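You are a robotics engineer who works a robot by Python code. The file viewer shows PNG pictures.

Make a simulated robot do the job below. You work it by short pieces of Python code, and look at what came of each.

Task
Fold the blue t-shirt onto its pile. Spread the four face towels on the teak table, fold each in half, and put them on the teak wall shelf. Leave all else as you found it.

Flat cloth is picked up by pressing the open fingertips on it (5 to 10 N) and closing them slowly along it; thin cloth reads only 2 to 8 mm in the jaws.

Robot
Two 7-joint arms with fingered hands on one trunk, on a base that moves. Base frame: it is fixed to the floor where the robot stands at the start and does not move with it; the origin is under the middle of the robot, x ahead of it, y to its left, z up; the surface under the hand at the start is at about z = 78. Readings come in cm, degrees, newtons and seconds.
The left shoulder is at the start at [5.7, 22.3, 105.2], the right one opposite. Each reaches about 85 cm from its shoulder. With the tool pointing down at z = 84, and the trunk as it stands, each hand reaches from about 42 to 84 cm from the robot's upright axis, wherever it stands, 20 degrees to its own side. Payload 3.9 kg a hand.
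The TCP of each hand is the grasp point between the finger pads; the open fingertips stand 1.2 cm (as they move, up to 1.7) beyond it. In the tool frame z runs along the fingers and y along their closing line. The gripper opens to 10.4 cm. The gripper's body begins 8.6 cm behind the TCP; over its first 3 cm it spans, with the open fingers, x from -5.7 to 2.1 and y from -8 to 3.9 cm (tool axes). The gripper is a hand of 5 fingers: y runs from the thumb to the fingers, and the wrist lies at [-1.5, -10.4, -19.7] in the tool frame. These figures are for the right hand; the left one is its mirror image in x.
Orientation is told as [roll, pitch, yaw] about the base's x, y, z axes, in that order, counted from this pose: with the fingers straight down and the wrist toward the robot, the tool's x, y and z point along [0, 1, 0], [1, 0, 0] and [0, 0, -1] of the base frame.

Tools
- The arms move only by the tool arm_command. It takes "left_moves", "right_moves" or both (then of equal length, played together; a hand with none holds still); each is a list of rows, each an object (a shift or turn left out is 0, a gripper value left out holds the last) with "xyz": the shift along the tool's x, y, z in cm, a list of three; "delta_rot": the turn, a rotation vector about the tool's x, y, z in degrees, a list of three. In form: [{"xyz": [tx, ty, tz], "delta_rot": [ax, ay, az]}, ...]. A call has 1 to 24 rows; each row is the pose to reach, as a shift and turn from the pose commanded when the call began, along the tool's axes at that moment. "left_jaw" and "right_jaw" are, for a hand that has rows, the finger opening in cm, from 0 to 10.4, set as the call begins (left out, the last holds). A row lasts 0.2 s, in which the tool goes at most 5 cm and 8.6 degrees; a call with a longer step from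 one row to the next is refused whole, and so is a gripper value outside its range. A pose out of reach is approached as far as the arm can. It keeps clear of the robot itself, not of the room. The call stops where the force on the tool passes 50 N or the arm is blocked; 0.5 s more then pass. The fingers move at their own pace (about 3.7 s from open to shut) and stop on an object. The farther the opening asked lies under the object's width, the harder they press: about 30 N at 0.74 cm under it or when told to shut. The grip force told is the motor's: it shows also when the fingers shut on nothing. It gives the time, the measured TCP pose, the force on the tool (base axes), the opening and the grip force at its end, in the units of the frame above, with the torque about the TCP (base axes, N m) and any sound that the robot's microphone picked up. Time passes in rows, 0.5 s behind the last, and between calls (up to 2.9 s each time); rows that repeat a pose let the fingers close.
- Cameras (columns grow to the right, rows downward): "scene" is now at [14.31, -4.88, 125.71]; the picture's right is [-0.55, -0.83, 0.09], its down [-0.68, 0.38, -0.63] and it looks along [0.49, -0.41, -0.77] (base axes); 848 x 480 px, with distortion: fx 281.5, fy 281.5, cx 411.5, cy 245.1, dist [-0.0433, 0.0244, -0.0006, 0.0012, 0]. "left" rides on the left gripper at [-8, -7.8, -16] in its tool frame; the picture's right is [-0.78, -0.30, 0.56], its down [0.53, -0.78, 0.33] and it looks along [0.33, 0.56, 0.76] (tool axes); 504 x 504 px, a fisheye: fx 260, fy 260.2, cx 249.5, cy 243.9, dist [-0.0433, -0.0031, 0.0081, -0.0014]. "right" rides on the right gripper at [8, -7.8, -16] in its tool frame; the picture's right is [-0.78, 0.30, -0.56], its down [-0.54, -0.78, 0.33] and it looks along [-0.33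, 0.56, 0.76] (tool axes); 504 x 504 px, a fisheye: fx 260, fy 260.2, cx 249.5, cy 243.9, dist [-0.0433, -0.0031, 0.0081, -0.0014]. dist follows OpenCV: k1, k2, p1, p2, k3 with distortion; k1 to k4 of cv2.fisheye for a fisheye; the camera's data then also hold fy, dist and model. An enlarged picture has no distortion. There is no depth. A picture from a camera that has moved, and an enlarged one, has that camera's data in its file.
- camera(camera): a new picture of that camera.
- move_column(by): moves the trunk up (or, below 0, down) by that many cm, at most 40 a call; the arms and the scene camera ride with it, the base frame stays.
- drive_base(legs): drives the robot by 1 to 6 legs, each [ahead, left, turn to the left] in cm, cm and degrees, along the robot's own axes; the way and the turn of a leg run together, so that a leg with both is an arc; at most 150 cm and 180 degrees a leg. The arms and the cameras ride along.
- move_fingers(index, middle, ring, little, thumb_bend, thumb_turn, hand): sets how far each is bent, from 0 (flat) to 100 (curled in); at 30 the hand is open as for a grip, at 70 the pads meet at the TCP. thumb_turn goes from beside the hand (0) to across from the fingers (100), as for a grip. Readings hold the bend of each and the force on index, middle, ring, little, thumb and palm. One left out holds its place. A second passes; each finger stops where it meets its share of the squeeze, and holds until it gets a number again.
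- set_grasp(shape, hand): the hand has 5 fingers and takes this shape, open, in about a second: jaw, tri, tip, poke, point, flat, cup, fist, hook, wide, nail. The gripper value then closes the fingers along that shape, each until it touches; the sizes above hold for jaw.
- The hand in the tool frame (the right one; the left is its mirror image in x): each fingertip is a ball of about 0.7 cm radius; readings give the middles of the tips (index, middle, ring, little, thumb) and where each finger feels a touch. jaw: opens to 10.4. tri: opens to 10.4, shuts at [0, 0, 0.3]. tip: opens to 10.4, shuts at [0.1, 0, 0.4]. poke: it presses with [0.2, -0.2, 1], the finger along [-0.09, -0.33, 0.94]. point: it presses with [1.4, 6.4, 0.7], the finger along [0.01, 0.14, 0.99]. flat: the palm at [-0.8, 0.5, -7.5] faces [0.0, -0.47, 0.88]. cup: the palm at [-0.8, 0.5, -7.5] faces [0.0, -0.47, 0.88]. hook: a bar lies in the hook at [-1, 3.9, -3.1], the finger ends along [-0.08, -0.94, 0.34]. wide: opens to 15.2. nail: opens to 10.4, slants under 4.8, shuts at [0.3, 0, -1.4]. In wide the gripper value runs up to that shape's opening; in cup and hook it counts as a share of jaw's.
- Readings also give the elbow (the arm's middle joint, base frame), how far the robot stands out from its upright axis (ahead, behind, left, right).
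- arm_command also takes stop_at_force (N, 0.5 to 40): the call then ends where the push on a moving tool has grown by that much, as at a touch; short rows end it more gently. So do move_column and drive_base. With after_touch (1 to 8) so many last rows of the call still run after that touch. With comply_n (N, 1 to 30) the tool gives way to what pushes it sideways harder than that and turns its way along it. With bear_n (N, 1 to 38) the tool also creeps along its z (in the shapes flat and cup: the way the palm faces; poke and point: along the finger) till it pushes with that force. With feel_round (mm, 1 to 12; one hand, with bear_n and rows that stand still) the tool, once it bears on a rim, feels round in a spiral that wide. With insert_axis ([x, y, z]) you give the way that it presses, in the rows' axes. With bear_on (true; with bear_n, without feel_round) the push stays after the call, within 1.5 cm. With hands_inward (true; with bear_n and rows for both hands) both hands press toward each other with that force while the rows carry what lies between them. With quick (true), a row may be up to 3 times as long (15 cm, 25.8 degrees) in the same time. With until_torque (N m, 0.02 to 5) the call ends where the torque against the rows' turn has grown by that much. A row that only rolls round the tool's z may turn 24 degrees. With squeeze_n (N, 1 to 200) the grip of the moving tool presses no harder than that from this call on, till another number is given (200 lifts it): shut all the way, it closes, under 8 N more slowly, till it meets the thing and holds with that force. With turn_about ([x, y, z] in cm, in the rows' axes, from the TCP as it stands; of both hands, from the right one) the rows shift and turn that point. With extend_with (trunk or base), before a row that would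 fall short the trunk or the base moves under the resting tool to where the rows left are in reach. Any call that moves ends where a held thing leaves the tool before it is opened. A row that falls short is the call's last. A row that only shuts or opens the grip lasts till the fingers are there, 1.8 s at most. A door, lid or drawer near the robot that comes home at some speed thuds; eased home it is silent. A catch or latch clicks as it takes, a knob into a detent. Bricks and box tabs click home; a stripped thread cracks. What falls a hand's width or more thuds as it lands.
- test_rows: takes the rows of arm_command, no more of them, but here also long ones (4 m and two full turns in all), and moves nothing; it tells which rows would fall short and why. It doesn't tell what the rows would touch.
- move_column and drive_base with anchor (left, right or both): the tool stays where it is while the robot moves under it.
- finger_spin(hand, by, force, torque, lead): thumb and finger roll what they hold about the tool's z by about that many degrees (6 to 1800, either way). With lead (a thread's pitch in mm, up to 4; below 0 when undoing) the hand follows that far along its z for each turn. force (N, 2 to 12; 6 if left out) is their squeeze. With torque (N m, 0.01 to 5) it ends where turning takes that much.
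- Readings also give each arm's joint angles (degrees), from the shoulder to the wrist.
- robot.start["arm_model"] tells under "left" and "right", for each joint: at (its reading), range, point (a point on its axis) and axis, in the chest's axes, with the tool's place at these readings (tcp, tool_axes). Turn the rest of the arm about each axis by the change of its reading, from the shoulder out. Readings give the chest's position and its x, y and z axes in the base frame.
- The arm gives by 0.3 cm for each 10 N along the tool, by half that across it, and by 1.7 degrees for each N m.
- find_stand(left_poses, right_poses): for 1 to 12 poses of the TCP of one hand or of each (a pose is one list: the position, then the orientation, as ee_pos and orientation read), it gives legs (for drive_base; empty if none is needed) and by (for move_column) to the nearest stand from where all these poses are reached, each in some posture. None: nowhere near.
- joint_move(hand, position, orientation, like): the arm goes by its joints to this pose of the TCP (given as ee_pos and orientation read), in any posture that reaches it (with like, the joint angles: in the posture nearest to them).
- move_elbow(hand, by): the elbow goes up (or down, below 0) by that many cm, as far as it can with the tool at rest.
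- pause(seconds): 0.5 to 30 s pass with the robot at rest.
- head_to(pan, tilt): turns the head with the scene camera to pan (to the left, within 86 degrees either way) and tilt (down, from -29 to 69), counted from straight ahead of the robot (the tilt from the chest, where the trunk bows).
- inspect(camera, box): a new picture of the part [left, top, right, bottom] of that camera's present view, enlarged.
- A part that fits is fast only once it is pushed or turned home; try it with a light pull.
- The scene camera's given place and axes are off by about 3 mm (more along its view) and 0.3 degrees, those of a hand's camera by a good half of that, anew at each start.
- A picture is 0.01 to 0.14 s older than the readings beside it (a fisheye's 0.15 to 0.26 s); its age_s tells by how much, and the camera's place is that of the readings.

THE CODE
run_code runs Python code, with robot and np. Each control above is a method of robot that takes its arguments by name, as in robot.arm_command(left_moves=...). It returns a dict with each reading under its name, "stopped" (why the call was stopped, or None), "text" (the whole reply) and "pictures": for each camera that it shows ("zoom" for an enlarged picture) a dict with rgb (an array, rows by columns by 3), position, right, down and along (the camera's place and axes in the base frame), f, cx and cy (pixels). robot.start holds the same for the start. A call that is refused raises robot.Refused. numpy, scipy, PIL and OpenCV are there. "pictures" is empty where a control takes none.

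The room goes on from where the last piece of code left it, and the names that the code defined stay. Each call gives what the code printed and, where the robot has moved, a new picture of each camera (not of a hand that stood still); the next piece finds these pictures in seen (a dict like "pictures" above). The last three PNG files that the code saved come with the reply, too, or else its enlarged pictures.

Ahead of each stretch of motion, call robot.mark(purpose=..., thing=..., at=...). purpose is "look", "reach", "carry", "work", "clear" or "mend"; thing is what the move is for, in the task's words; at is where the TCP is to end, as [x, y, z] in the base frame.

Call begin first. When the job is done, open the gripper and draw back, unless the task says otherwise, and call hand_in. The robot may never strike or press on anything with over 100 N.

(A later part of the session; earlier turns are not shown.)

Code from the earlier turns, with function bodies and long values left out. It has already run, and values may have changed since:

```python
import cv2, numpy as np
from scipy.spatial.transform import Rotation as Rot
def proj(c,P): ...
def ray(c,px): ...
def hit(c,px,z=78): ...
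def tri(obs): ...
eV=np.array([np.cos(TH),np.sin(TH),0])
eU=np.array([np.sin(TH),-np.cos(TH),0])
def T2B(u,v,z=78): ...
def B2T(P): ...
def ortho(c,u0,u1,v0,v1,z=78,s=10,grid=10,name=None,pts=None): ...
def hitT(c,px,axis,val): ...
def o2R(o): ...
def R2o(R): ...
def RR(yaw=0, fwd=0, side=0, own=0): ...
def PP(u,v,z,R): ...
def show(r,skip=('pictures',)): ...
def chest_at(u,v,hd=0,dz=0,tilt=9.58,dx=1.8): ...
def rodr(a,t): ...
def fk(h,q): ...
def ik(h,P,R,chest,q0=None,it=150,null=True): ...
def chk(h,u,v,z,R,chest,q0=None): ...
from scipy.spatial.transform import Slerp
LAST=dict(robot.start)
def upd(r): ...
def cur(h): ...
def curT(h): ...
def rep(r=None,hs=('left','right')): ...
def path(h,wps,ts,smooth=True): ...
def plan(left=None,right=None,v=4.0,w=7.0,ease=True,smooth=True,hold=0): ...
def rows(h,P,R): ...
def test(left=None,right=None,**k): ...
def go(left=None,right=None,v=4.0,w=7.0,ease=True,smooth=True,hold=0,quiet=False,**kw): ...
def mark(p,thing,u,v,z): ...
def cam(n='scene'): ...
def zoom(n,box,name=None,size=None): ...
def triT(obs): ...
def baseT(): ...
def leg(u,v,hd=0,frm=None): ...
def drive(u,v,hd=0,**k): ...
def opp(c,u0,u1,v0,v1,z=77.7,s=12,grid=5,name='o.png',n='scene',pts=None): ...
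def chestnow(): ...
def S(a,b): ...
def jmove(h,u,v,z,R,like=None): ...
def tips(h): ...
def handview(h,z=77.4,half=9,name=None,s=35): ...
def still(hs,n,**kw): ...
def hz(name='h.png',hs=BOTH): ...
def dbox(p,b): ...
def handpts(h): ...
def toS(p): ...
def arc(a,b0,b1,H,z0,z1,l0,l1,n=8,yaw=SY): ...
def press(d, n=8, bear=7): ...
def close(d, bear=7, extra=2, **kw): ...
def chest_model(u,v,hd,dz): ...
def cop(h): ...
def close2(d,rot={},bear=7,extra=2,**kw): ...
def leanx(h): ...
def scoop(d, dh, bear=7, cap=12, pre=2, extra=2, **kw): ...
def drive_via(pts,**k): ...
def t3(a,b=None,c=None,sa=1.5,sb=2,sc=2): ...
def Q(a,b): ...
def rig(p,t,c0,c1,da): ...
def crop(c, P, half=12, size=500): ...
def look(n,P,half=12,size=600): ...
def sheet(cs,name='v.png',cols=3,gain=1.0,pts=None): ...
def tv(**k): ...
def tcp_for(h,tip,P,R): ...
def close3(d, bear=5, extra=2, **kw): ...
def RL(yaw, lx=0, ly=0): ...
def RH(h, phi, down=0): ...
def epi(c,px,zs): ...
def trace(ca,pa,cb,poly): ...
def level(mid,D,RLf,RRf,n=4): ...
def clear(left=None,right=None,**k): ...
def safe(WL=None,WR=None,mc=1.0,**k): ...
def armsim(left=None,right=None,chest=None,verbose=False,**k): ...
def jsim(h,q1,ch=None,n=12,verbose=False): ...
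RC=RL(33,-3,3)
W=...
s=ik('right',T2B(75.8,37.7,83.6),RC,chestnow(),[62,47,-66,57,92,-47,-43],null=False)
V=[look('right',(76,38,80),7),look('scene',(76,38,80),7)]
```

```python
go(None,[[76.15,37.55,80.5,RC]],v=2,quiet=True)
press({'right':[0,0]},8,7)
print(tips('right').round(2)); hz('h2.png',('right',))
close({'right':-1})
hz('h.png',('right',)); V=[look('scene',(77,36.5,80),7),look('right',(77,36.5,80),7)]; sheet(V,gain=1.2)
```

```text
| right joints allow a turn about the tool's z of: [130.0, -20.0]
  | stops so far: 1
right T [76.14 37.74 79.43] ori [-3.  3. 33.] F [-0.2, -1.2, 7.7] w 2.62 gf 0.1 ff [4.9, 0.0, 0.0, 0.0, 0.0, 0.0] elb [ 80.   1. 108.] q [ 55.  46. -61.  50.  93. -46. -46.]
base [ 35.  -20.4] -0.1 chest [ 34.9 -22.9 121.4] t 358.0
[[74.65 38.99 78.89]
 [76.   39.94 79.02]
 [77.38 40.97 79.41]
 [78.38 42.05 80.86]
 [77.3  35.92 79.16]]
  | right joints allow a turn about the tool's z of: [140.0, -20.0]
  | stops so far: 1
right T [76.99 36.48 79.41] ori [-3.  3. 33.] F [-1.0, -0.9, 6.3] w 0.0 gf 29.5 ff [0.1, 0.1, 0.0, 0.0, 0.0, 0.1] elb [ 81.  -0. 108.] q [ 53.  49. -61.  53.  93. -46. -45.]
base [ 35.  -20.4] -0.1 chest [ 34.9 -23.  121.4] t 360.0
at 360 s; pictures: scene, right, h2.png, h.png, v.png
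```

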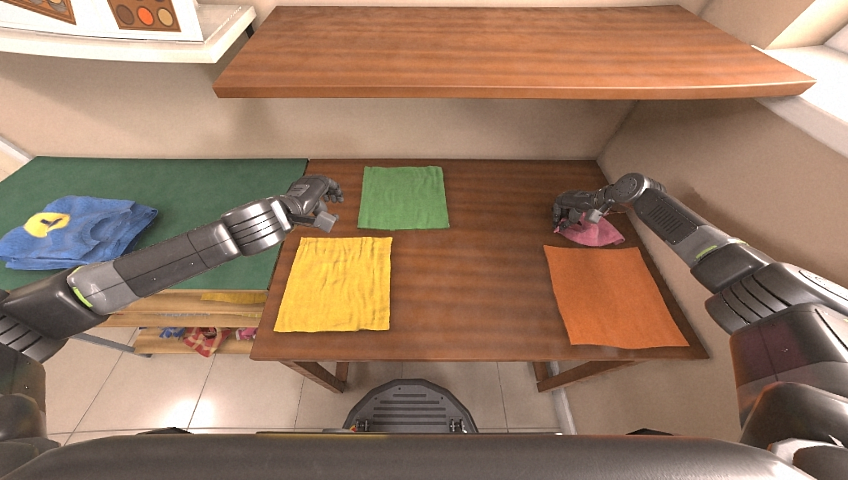

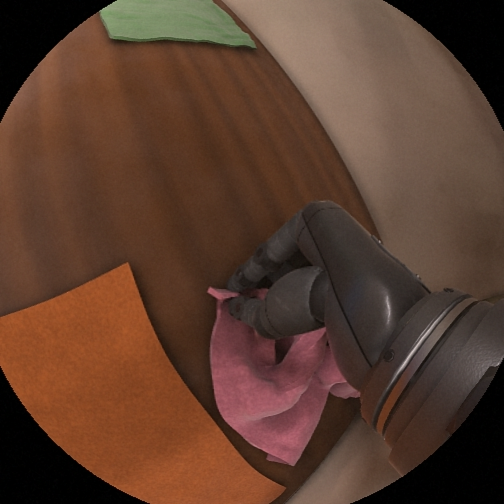

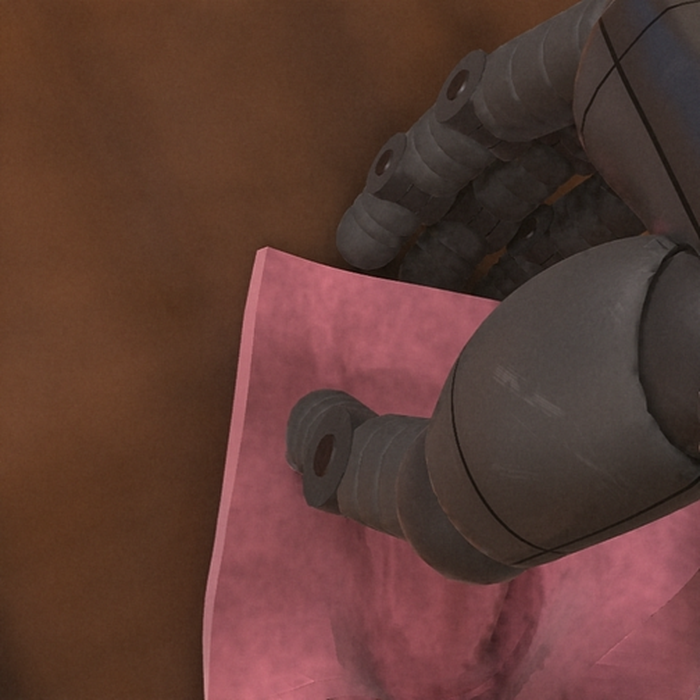

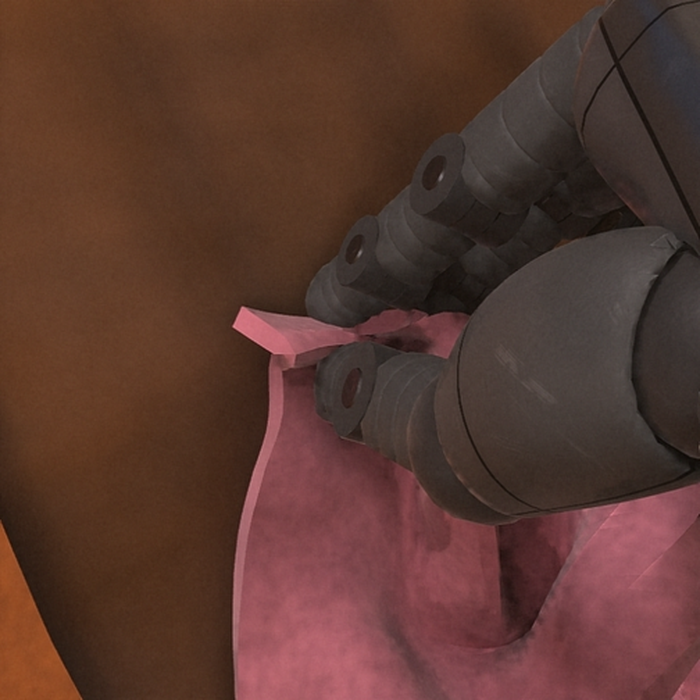

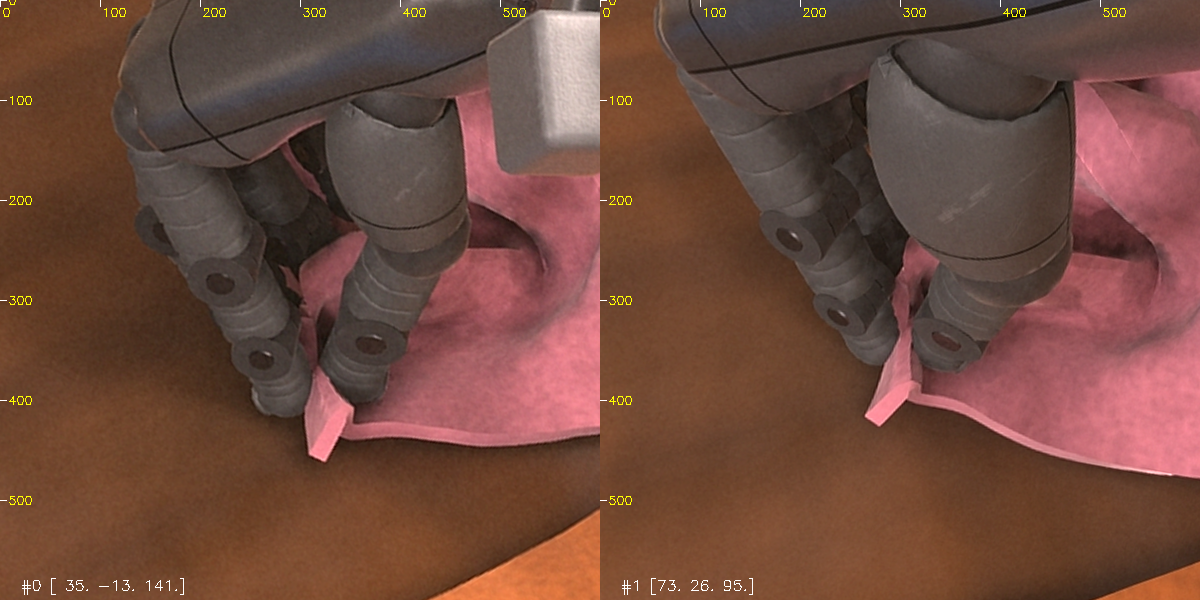

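```python
W=[[76,36.8,83,RC],[68,38,89,RR(20,12,-15)],[58,38.5,93,RR(8,15,-35)],[50,36,95,RR(0,15,-45)]]
a=armsim(None,W,v=2.5); b=safe(None,W,v=2.5)
if a>1.5 and b:
    mark('carry','pink face towel',50,20,95)
    go(None,W,v=2.5)
hz('h.png',('right',)); print(LAST['stands out'])
```

```text
right arm {} end elb [ 80.  -4. 103.] q [ 37.  47. -45. 101.  42. -33.  68.] marg 43
right {}
N 16 ['every row is in reach']
  | right joints allow a turn about the tool's z of: [150.0, -20.0]
  | stops so far: 1
right T [49.97 35.89 94.53] ori [ 46. -11. -11.] F [0.1, -0.6, 0.3] w 0.0 gf 30.2 ff [0.1, 0.0, 0.0, 0.0, 0.0, 0.0] elb [ 80.  -4. 103.] q [ 36.  46. -44. 101.  42. -34.  67.]
base [ 35.  -20.4] -0.1 chest [ 34.9 -22.9 121.4] t 364.3
[60.0, 35.0, 56.0, 53.0]
at 364 s; pictures: scene, right, h.png
```

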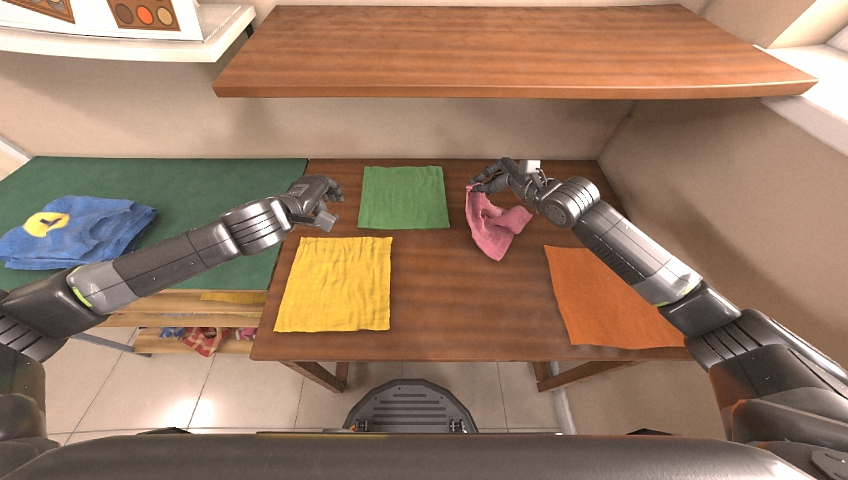

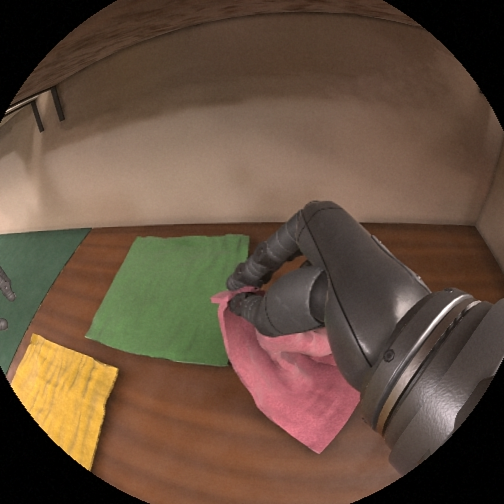

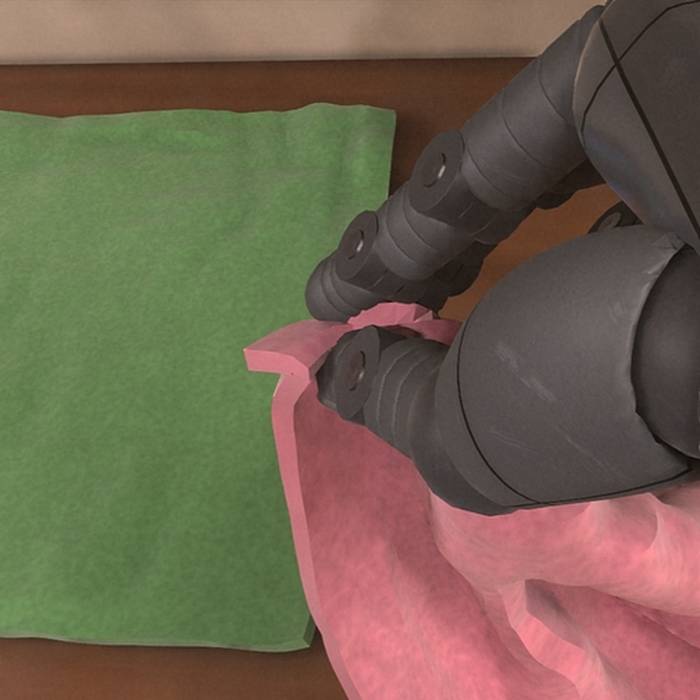

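```python
drive(36,-36,0)
WR=[[51,19.5,105,RR(0,12,-42)],[52,18.5,114,RR(0,10,-40)]]
RLw=RH('left',35,35)
sl=Slerp([0,1],Rot.from_matrix([cur('left')[1],RLw]))
WL=[[26,12,96,sl(0.5).as_matrix()],[33,10,98,RLw]]
a=armsim(WL,WR,v=3.2); b=safe(WL,WR,v=3.2)
if a>2 and b:
    mark('work','pink face towel',52,18.5,114)
    go(WL,WR,v=3.2)
    robot.camera(camera='scene')
    P=(51,17,97); V=[look('scene',P,19),look('left',P,17),look('right',P,14)]; sheet(V,gain=1.1)
print(LAST['stands out'])
```

```text
| stops so far: 1
left T [19.18 13.51 93.97] ori [-11. -22.  -5.] F [0.1, 1.5, -0.6] w 2.71 gf 0.0 ff [0.1, 0.1, 0.0, 0.0, 0.0, 0.1] elb [-13. -20. 108.] q [ 47.  56. -65. 121.  14. -52.  73.]
right T [50.69 20.45 94.53] ori [ 46. -10. -10.] F [0.0, -0.5, 0.0] w 0.0 gf 29.8 ff [0.0, 0.1, 0.0, 0.0, 0.0, 0.1] elb [ 81. -20. 103.] q [ 36.  46. -44. 101.  42. -34.  67.]
base [ 35.7 -36. ] 0.0 chest [ 35.9 -38.4 121.4] t 366.4
left arm {} end elb [ -1. -19.  96.] q [ 31.  28. -54. 127.  -5. -77. 119.] marg 17
right arm {} end elb [ 83. -15. 112.] q [ 61.  51. -40. 109.  64. -63.  65.] marg 35
left {}
right {}
N 10 ['every row is in reach']
  | left joints allow a turn about the tool's z of: [340.0, -80.0]
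  | right joints allow a turn about the tool's z of: [140.0, -190.0]
  | stops so far: 1
left T [33.03  9.96 98.03] ori [-55.   0.  35.] F [0.3, 1.1, -0.9] w 2.71 gf 0.0 ff [0.0, 0.0, 0.1, 0.0, 0.0, 0.0] elb [ -1. -19.  96.] q [ 30.  28. -53. 128.  -5. -77. 118.]
right T [ 52.04  18.47 113.99] ori [41. -8. -6.] F [-0.1, -0.4, -0.2] w 0.0 gf 30.2 ff [0.0, 0.1, 0.0, 0.0, 0.1, 0.0] elb [ 82. -15. 112.] q [ 60.  50. -39. 109.  63. -63.  65.]
base [ 35.7 -36. ] 0.0 chest [ 36.  -38.4 121.4] t 369.2
[58.0, 35.0, 44.0, 55.0]
at 373 s; pictures: scene, right, left, v.png
```

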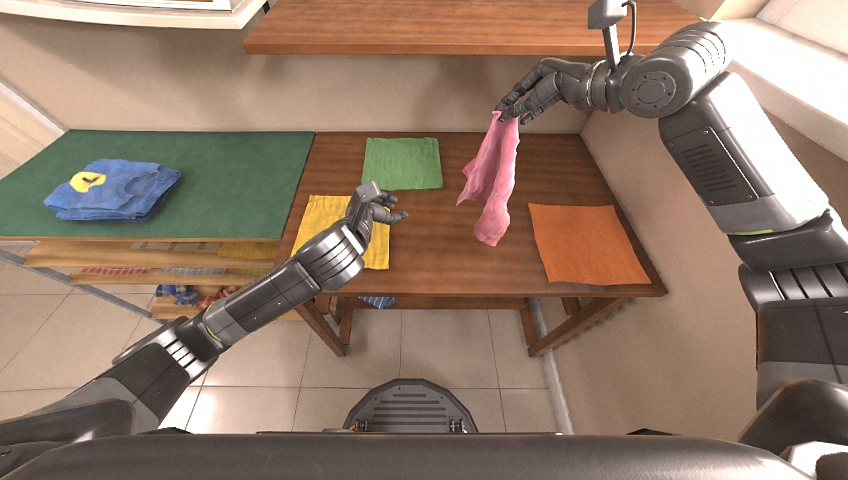

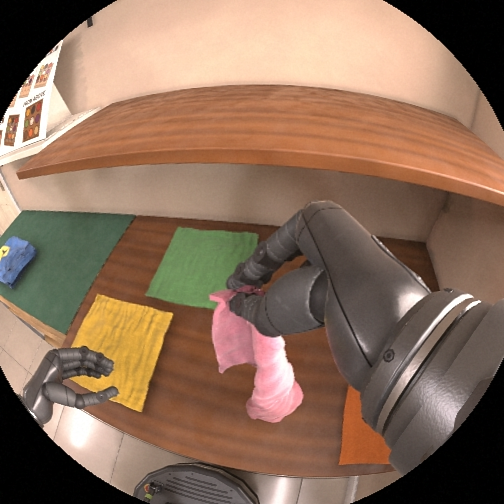

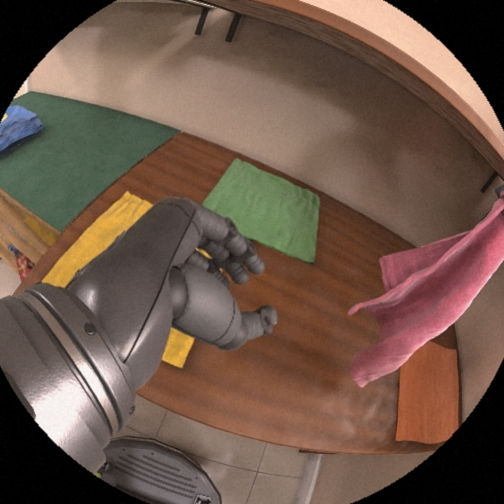

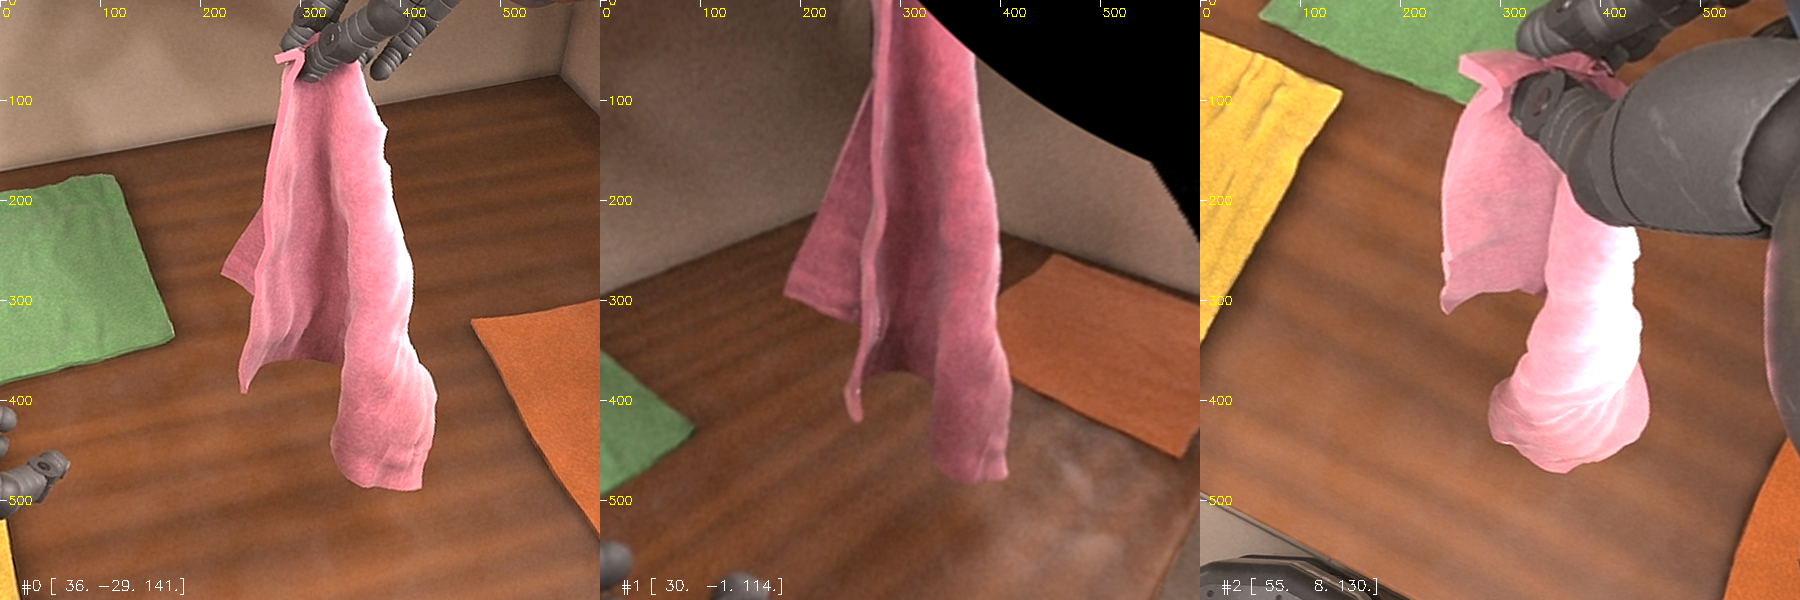

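```python
P=(47,16,93); V=[look('scene',P,7),look('left',P,7),look('right',P,7)]; sheet(V,gain=1.1)
```

```text
at 374 s; pictures: v.png
```

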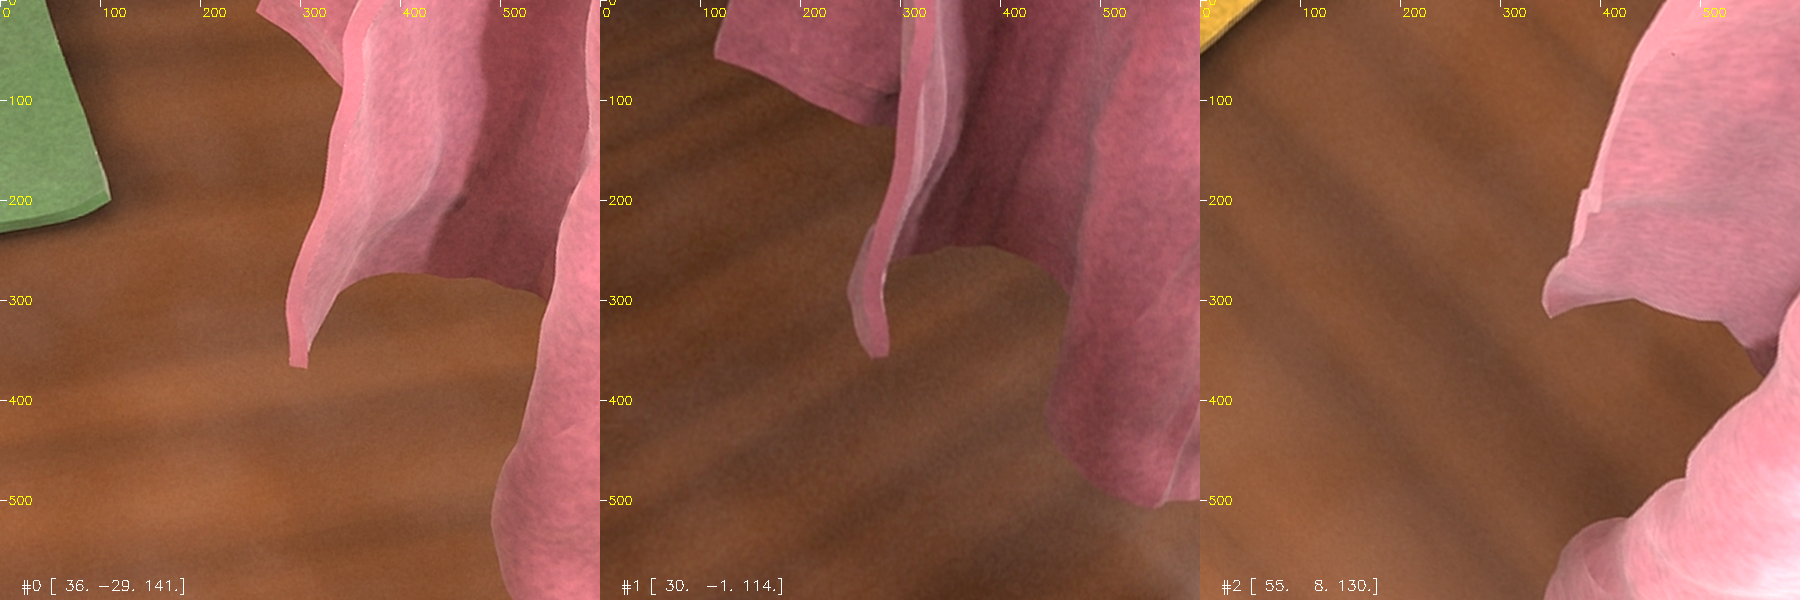

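```python
print('D',tv(v0=(298,366),v1=(280,357),v2=(350,317)))
E=trace(V[1],[(272,285),(295,200),(308,130),(320,40)],V[2],[(350,317),(347,290),(372,255),(388,195),(410,120),(445,40)])
F=trace(V[2],[(400,303),(440,298),(490,316),(525,324)],V[0],[(305,355),(320,320),(345,288),(400,273),(470,279),(540,295)])
```

```text
D (array([47.4, 17.2, 89.7]), array([13.1, 10. ,  3.3]))
(272, 285) (array([47.4, 17.4, 92.4]), array([0.3, 0.3]))
(295, 200) (array([47.9, 17.1, 94.9]), array([0.2, 0.2]))
(308, 130) (array([48.2, 17. , 96.7]), array([0.3, 0.4]))
(320, 40) (array([48.4, 16.8, 99. ]), array([0.5, 0.5]))
(400, 303) (array([48.1, 18.5, 89.5]), array([1.8, 1.8]))
(440, 298) (array([48.4, 19.8, 87.7]), array([0.3, 0.3]))
(490, 316) (array([49.8, 20.1, 88.8]), array([0.4, 0.4]))
(525, 324) (array([50.5, 20.9, 88.1]), array([0.2, 0.2]))
at 374 s; pictures: none, as the robot has not moved
```

```python
RA=RH('left',52,25); zt=np.array([RA[:,2]@eU,RA[:,2]@eV,RA[2,2]]); tg=np.array([48.35,18.8,91.4])
WL=[list(tg-8*zt)+[RA],list(tg-4*zt)+[RA],list(tg)+[RA]]
if armsim(WL,None,v=2.5)>2 and safe(WL,None,v=2.5):
    mark('reach','pink face towel',*tg)
    go(WL,None,v=2.5,left_jaw=3.7)
    hz('h2.png',('left',)); V=[look('scene',tg,7),look('right',tg,7)]; sheet(V,gain=1.1)
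```

```text
left arm {} end elb [ 19. -16.  95.] q [ 33.  -6. -62.  80. -39. -71. 145.] marg 17
left {}
N 10 ['every row is in reach']
  | left joints allow a turn about the tool's z of: [230.0, -40.0]
  | stops so far: 1
left T [48.29 18.88 91.37] ori [-65.  -0.  52.] F [0.4, 1.5, -1.0] w 3.66 gf 0.0 ff [0.0, 0.1, 0.0, 0.1, 0.0, 0.0] elb [ 17. -14.  96.] q [ 40.  -3. -70.  81. -32. -76. 151.]
base [ 35.7 -36. ] 0.0 chest [ 36.1 -38.4 121.4] t 376.8
at 377 s; pictures: scene, left, h2.png, v.png
```

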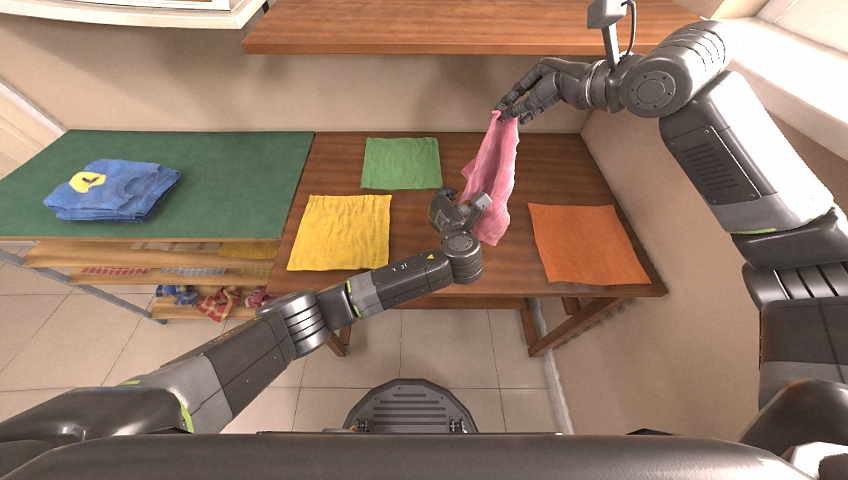

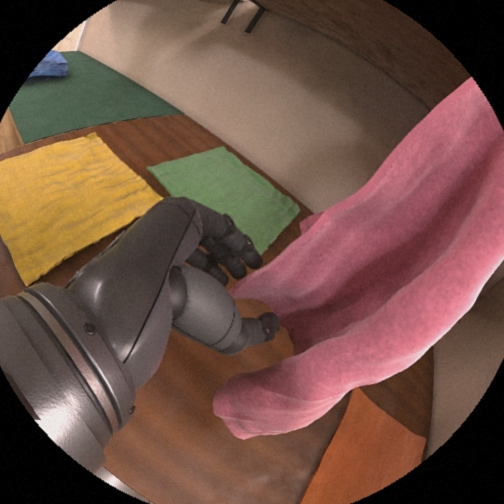

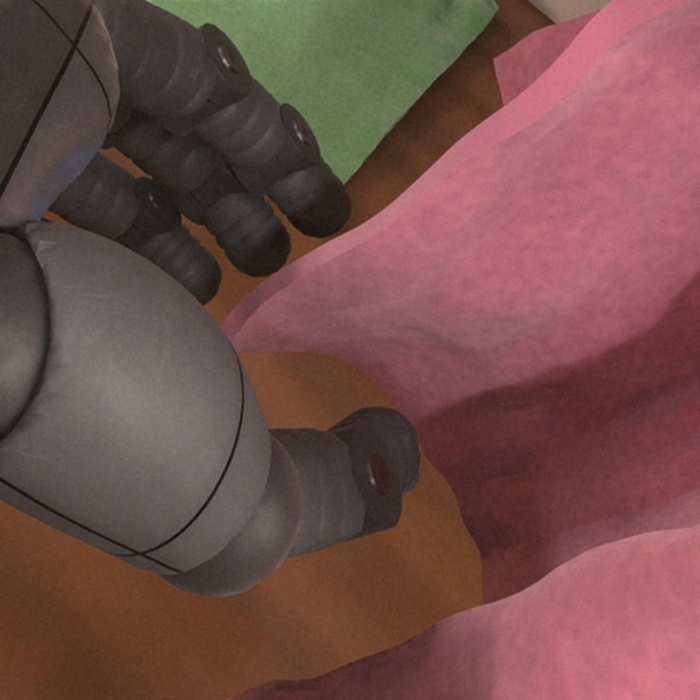

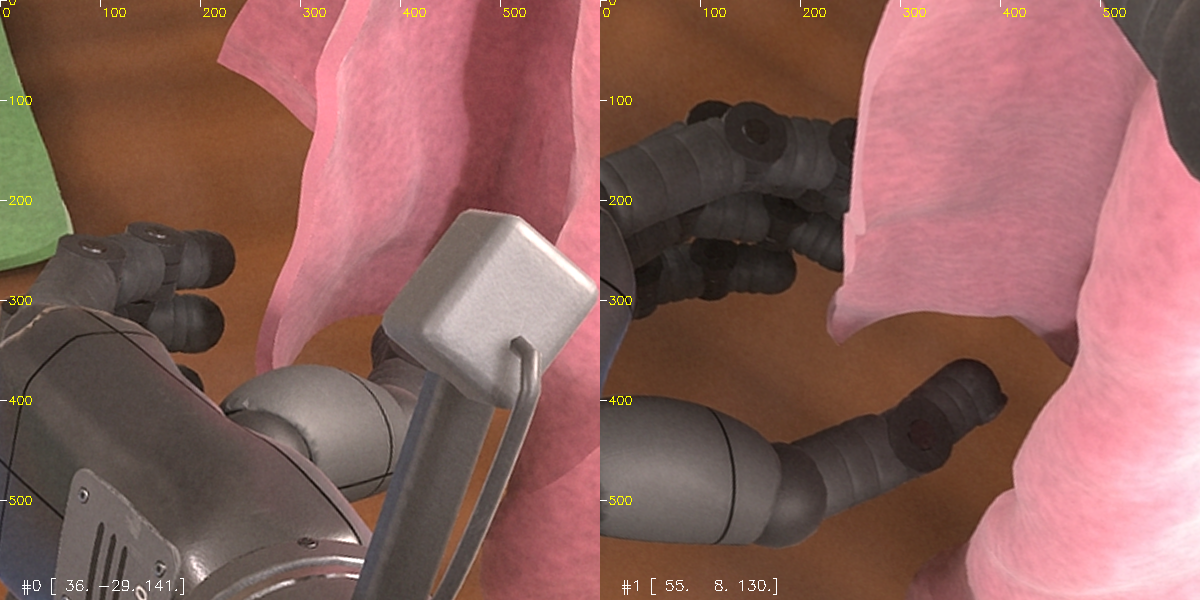

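```python
still(('left',),7,left_jaw=0)
hz('h2.png',('left',))
WL,WR=level((49,4.5,106.5),21.9,RR(-8,5,14),RR(0,8,-50))
a=armsim(WL,WR,v=3); b=safe(WL,WR,v=3)
if a>2 and b and LAST['left_finger_force']>22:
    mark('work','pink face towel',60,4.5,106.5)
    go(WL,WR,v=3)
    robot.camera(camera='scene')
    V=[look('scene',(49,4.5,95),17),look('left',(51,4.5,96),12),look('right',(47,4.5,96),12)]; sheet(V,gain=1.0); hz()
print(LAST['stands out'])
```

```text
| left joints allow a turn about the tool's z of: [230.0, -40.0]
  | stops so far: 1
left T [48.29 18.88 91.38] ori [-65.  -0.  52.] F [0.4, 1.6, -0.4] w 0.0 gf 30.1 ff [0.0, 0.0, 0.0, 0.0, 0.1, 0.1] elb [ 17. -14.  96.] q [ 40.  -3. -70.  81. -32. -76. 151.]
base [ 35.7 -36. ] 0.0 chest [ 36.1 -38.4 121.4] t 380.1
left arm {} end elb [  3.  -5. 111.] q [ 70.  21. -64. 126.  39. -99.  82.] marg 16
right arm {'rwall': (3.5, 11, 0), 'sill': (0.7, 8, 0)} end elb [ 91. -33. 123.] q [ 24.  95. -35. 129.  88. -15.  58.] marg 15
left {}
right {}
N 13 ['every row is in reach']
[58.0, 35.0, 28.0, 55.0]
at 380 s; pictures: scene, left, h2.png
```

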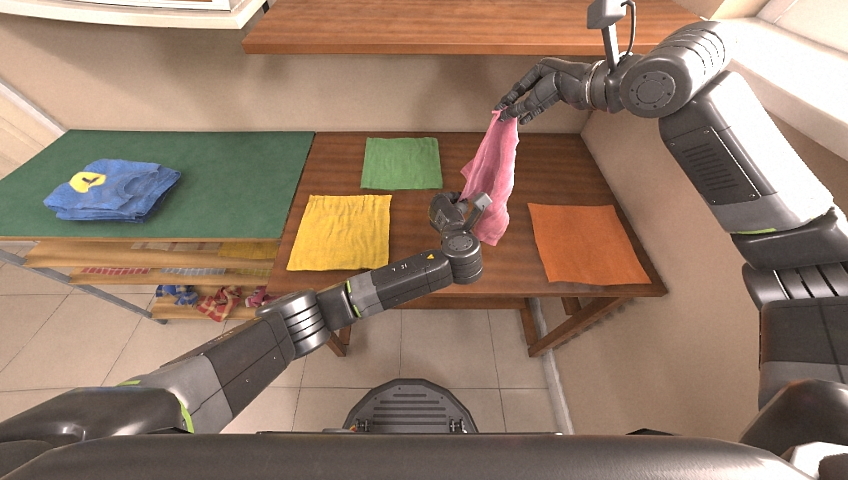

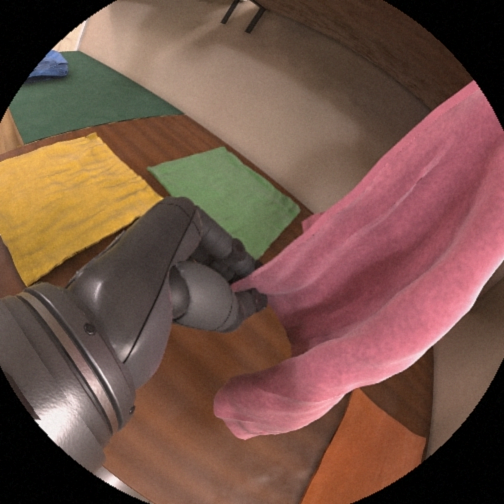

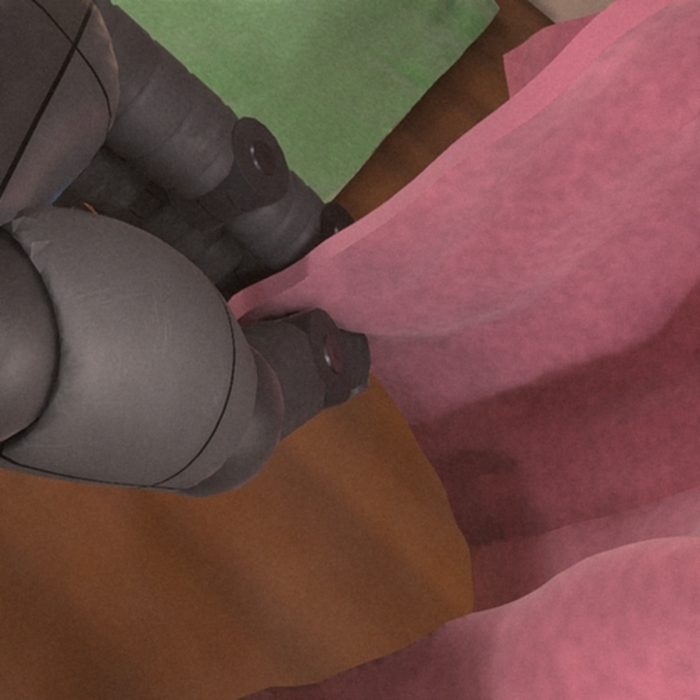

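```python
mark('work','pink face towel',60,4.5,106.5)
drive(31,-33.5,0)
WL,WR=level((48.5,4.5,106.5),21.9,RR(-8,5,18),RR(0,10,-45))
a=armsim(WL,WR,v=3); b=safe(WL,WR,v=3)
if a>2 and b and LAST['left_finger_force']>22:
    go(WL,WR,v=3)
    robot.camera(camera='scene')
    V=[look('scene',(49,4.5,95),17),look('left',(51,4.5,96),12),look('right',(47,4.5,96),12)]; sheet(V,gain=1.0); hz()
print(LAST['stands out'])
```

```text
| stops so far: 1
left T [43.57 21.22 91.39] ori [-65.  -0.  52.] F [0.3, 1.1, 0.0] w 0.0 gf 30.0 ff [0.1, 0.0, 0.0, 0.0, 0.0, 0.0] elb [ 12. -11.  96.] q [ 40.  -3. -70.  81. -32. -76. 151.]
right T [ 47.3   20.85 113.99] ori [41. -7. -6.] F [-0.2, -0.1, -0.6] w 0.0 gf 29.4 ff [0.0, 0.0, 0.1, 0.0, 0.0, 0.0] elb [ 78. -12. 112.] q [ 61.  50. -40. 109.  64. -63.  65.]
base [ 31.1 -34. ] 0.4 chest [ 31.3 -36.  121.4] t 381.8
left arm {} end elb [  3.  -2. 109.] q [  68.   14.  -65.  126.   34. -102.   86.] marg 13
right arm {'sill': (5.4, 6, 0)} end elb [ 85. -35. 128.] q [ 35. 105. -50. 130. 109. -10.  34.] marg 14
left {}
right {}
N 12 ['every row is in reach']
  | left joints allow a turn about the tool's z of: [250.0, -80.0]
  | right joints allow a turn about the tool's z of: [0.0, 0.0]
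  | stops so far: 1
left T [ 37.61   4.32 106.56] ori [-17.  -7.  -6.] F [-1.6, -2.8, -0.6] w 0.0 gf 30.4 ff [0.1, 0.0, 0.0, 0.0, 0.1, 0.0] elb [  2.  -2. 109.] q [  67.   14.  -64.  127.   34. -102.   86.]
right T [ 59.42   4.29 106.54] ori [45. -7. -7.] F [1.6, 2.9, 0.4] w 0.0 gf 30.6 ff [0.0, 0.0, 0.0, 0.0, 0.1, 0.1] elb [ 85. -35. 129.] q [ 33. 106. -48. 131. 104.  -9.  39.]
base [ 31.1 -34. ] 0.4 chest [ 31.4 -36.2 121.4] t 385.3
[42.0, 35.0, 36.0, 62.0]
at 388 s; pictures: scene, right, left, v.png, h.png
```

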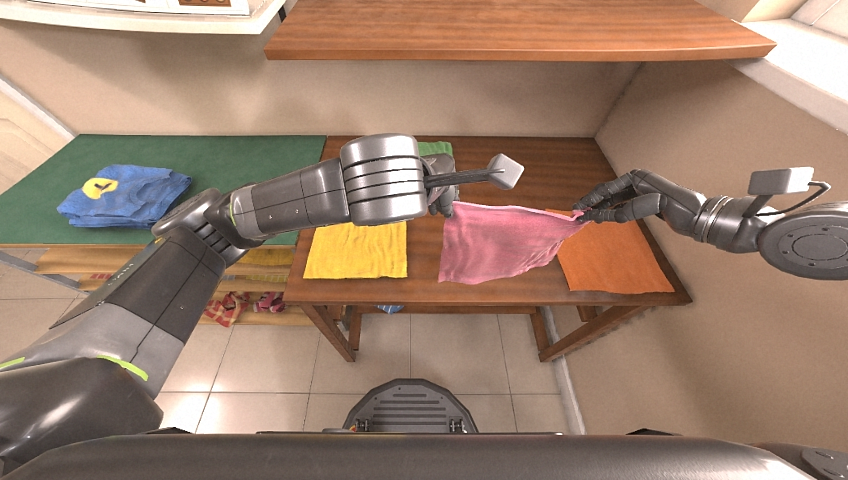

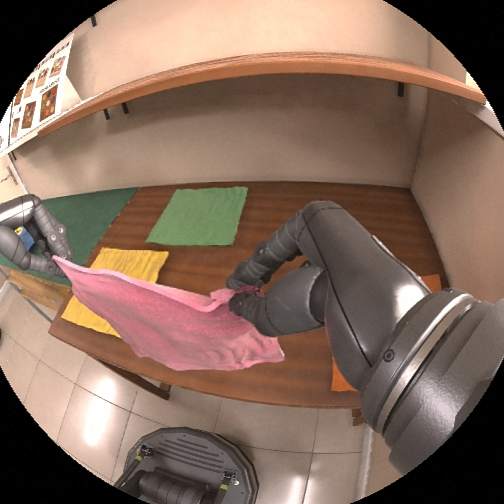

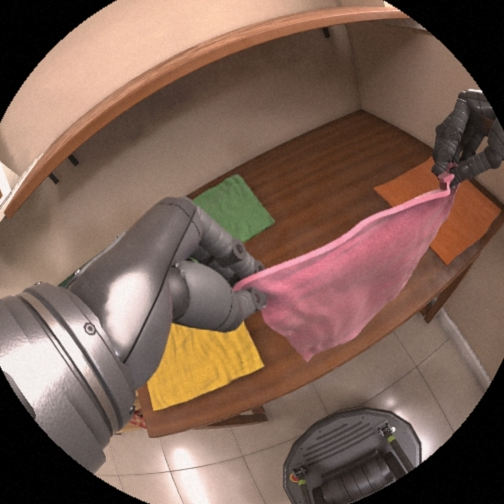

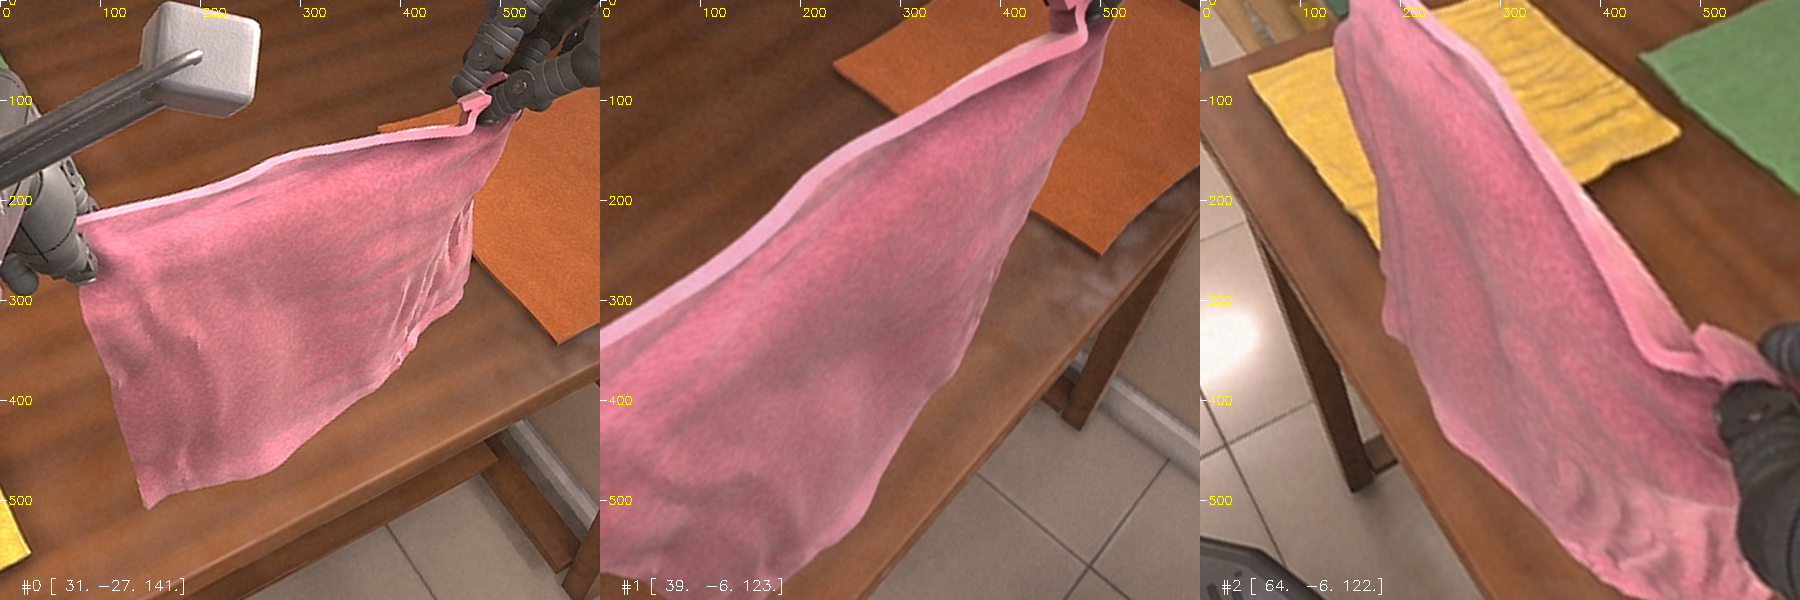

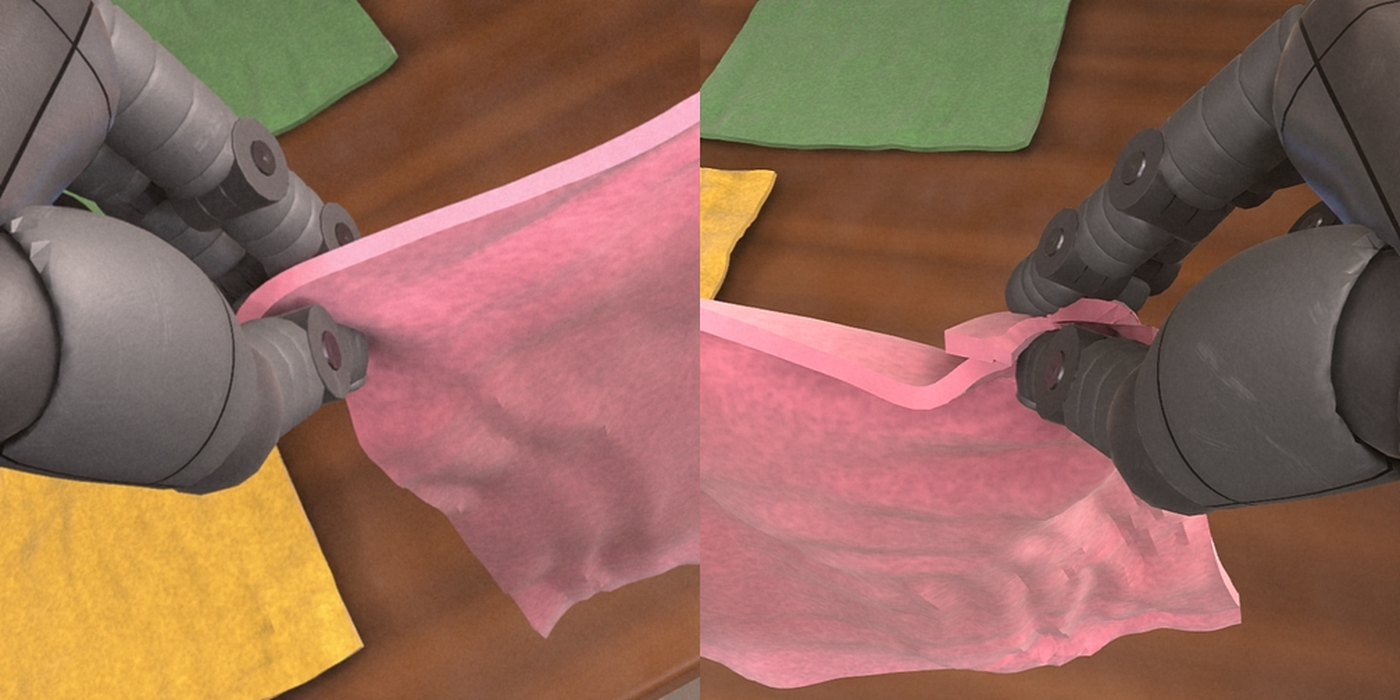

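```python
prof=[(4.8,102.8),(6.8,100.6),(10.8,98.2),(16.4,93),(22.8,86.6),(27.6,82.6),(29.3,81.2)]
fr=np.linspace(0,1,len(prof))
WL=[[48.6-21.3/2,v-0.7*f,z,RR(-8,5+7*f,18+6*f)] for (v,z),f in zip(prof,fr)]; WR=[[48.6+21.3/2,v,z+0.2*f,RR(0,10+4*f,-45+15*f)] for (v,z),f in zip(prof,fr)]
a=armsim(WL,WR,v=2.5)
if a>2 and safe(WL,WR,v=2.5):
    mark('work','pink face towel',59.3,29.3,81.4)
    go(WL,WR,v=2.5)
    c=cam(); opp(c,20,80,-3,45,z=78.3,s=16); hz(); print(tips('right').round(1))
```

```text
left arm {} end elb [  7.  -6. 102.] q [ 54.   7. -74.  58.  14. -33.  77.] marg 30
right arm {'sill': (5.3, 5, 0)} end elb [ 75. -14. 104.] q [ 45.  43. -57.  63.  81. -19.  14.] marg 61
left {}
right {}
N 17 ['every row is in reach']
  | left joints allow a turn about the tool's z of: [60.0, -70.0]
  | right joints allow a turn about the tool's z of: [0.0, 0.0]
  | stops so far: 1
left T [37.76 28.64 81.11] ori [-23. -14.  -2.] F [-1.1, -1.5, -0.9] w 0.0 gf 29.4 ff [0.0, 0.1, 0.1, 0.1, 0.0, 0.0] elb [  6.  -6. 102.] q [ 54.   7. -73.  60.  14. -34.  76.]
right T [59.05 29.38 81.33] ori [ 31. -12.  -7.] F [0.8, 1.8, 0.4] w 0.0 gf 30.0 ff [0.1, 0.1, 0.0, 0.0, 0.0, 0.0] elb [ 74. -14. 104.] q [ 43.  42. -54.  64.  80. -20.  13.]
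base [ 31.1 -34. ] 0.4 chest [ 31.3 -36.  121.4] t 392.5
[[58.3 30.  81.4]
 [59.5 30.  80.7]
 [61.5 29.4 80. ]
 [63.3 29.4 80.2]
 [58.8 28.7 80.9]]
at 393 s; pictures: scene, right, left, o.png, h.png
```

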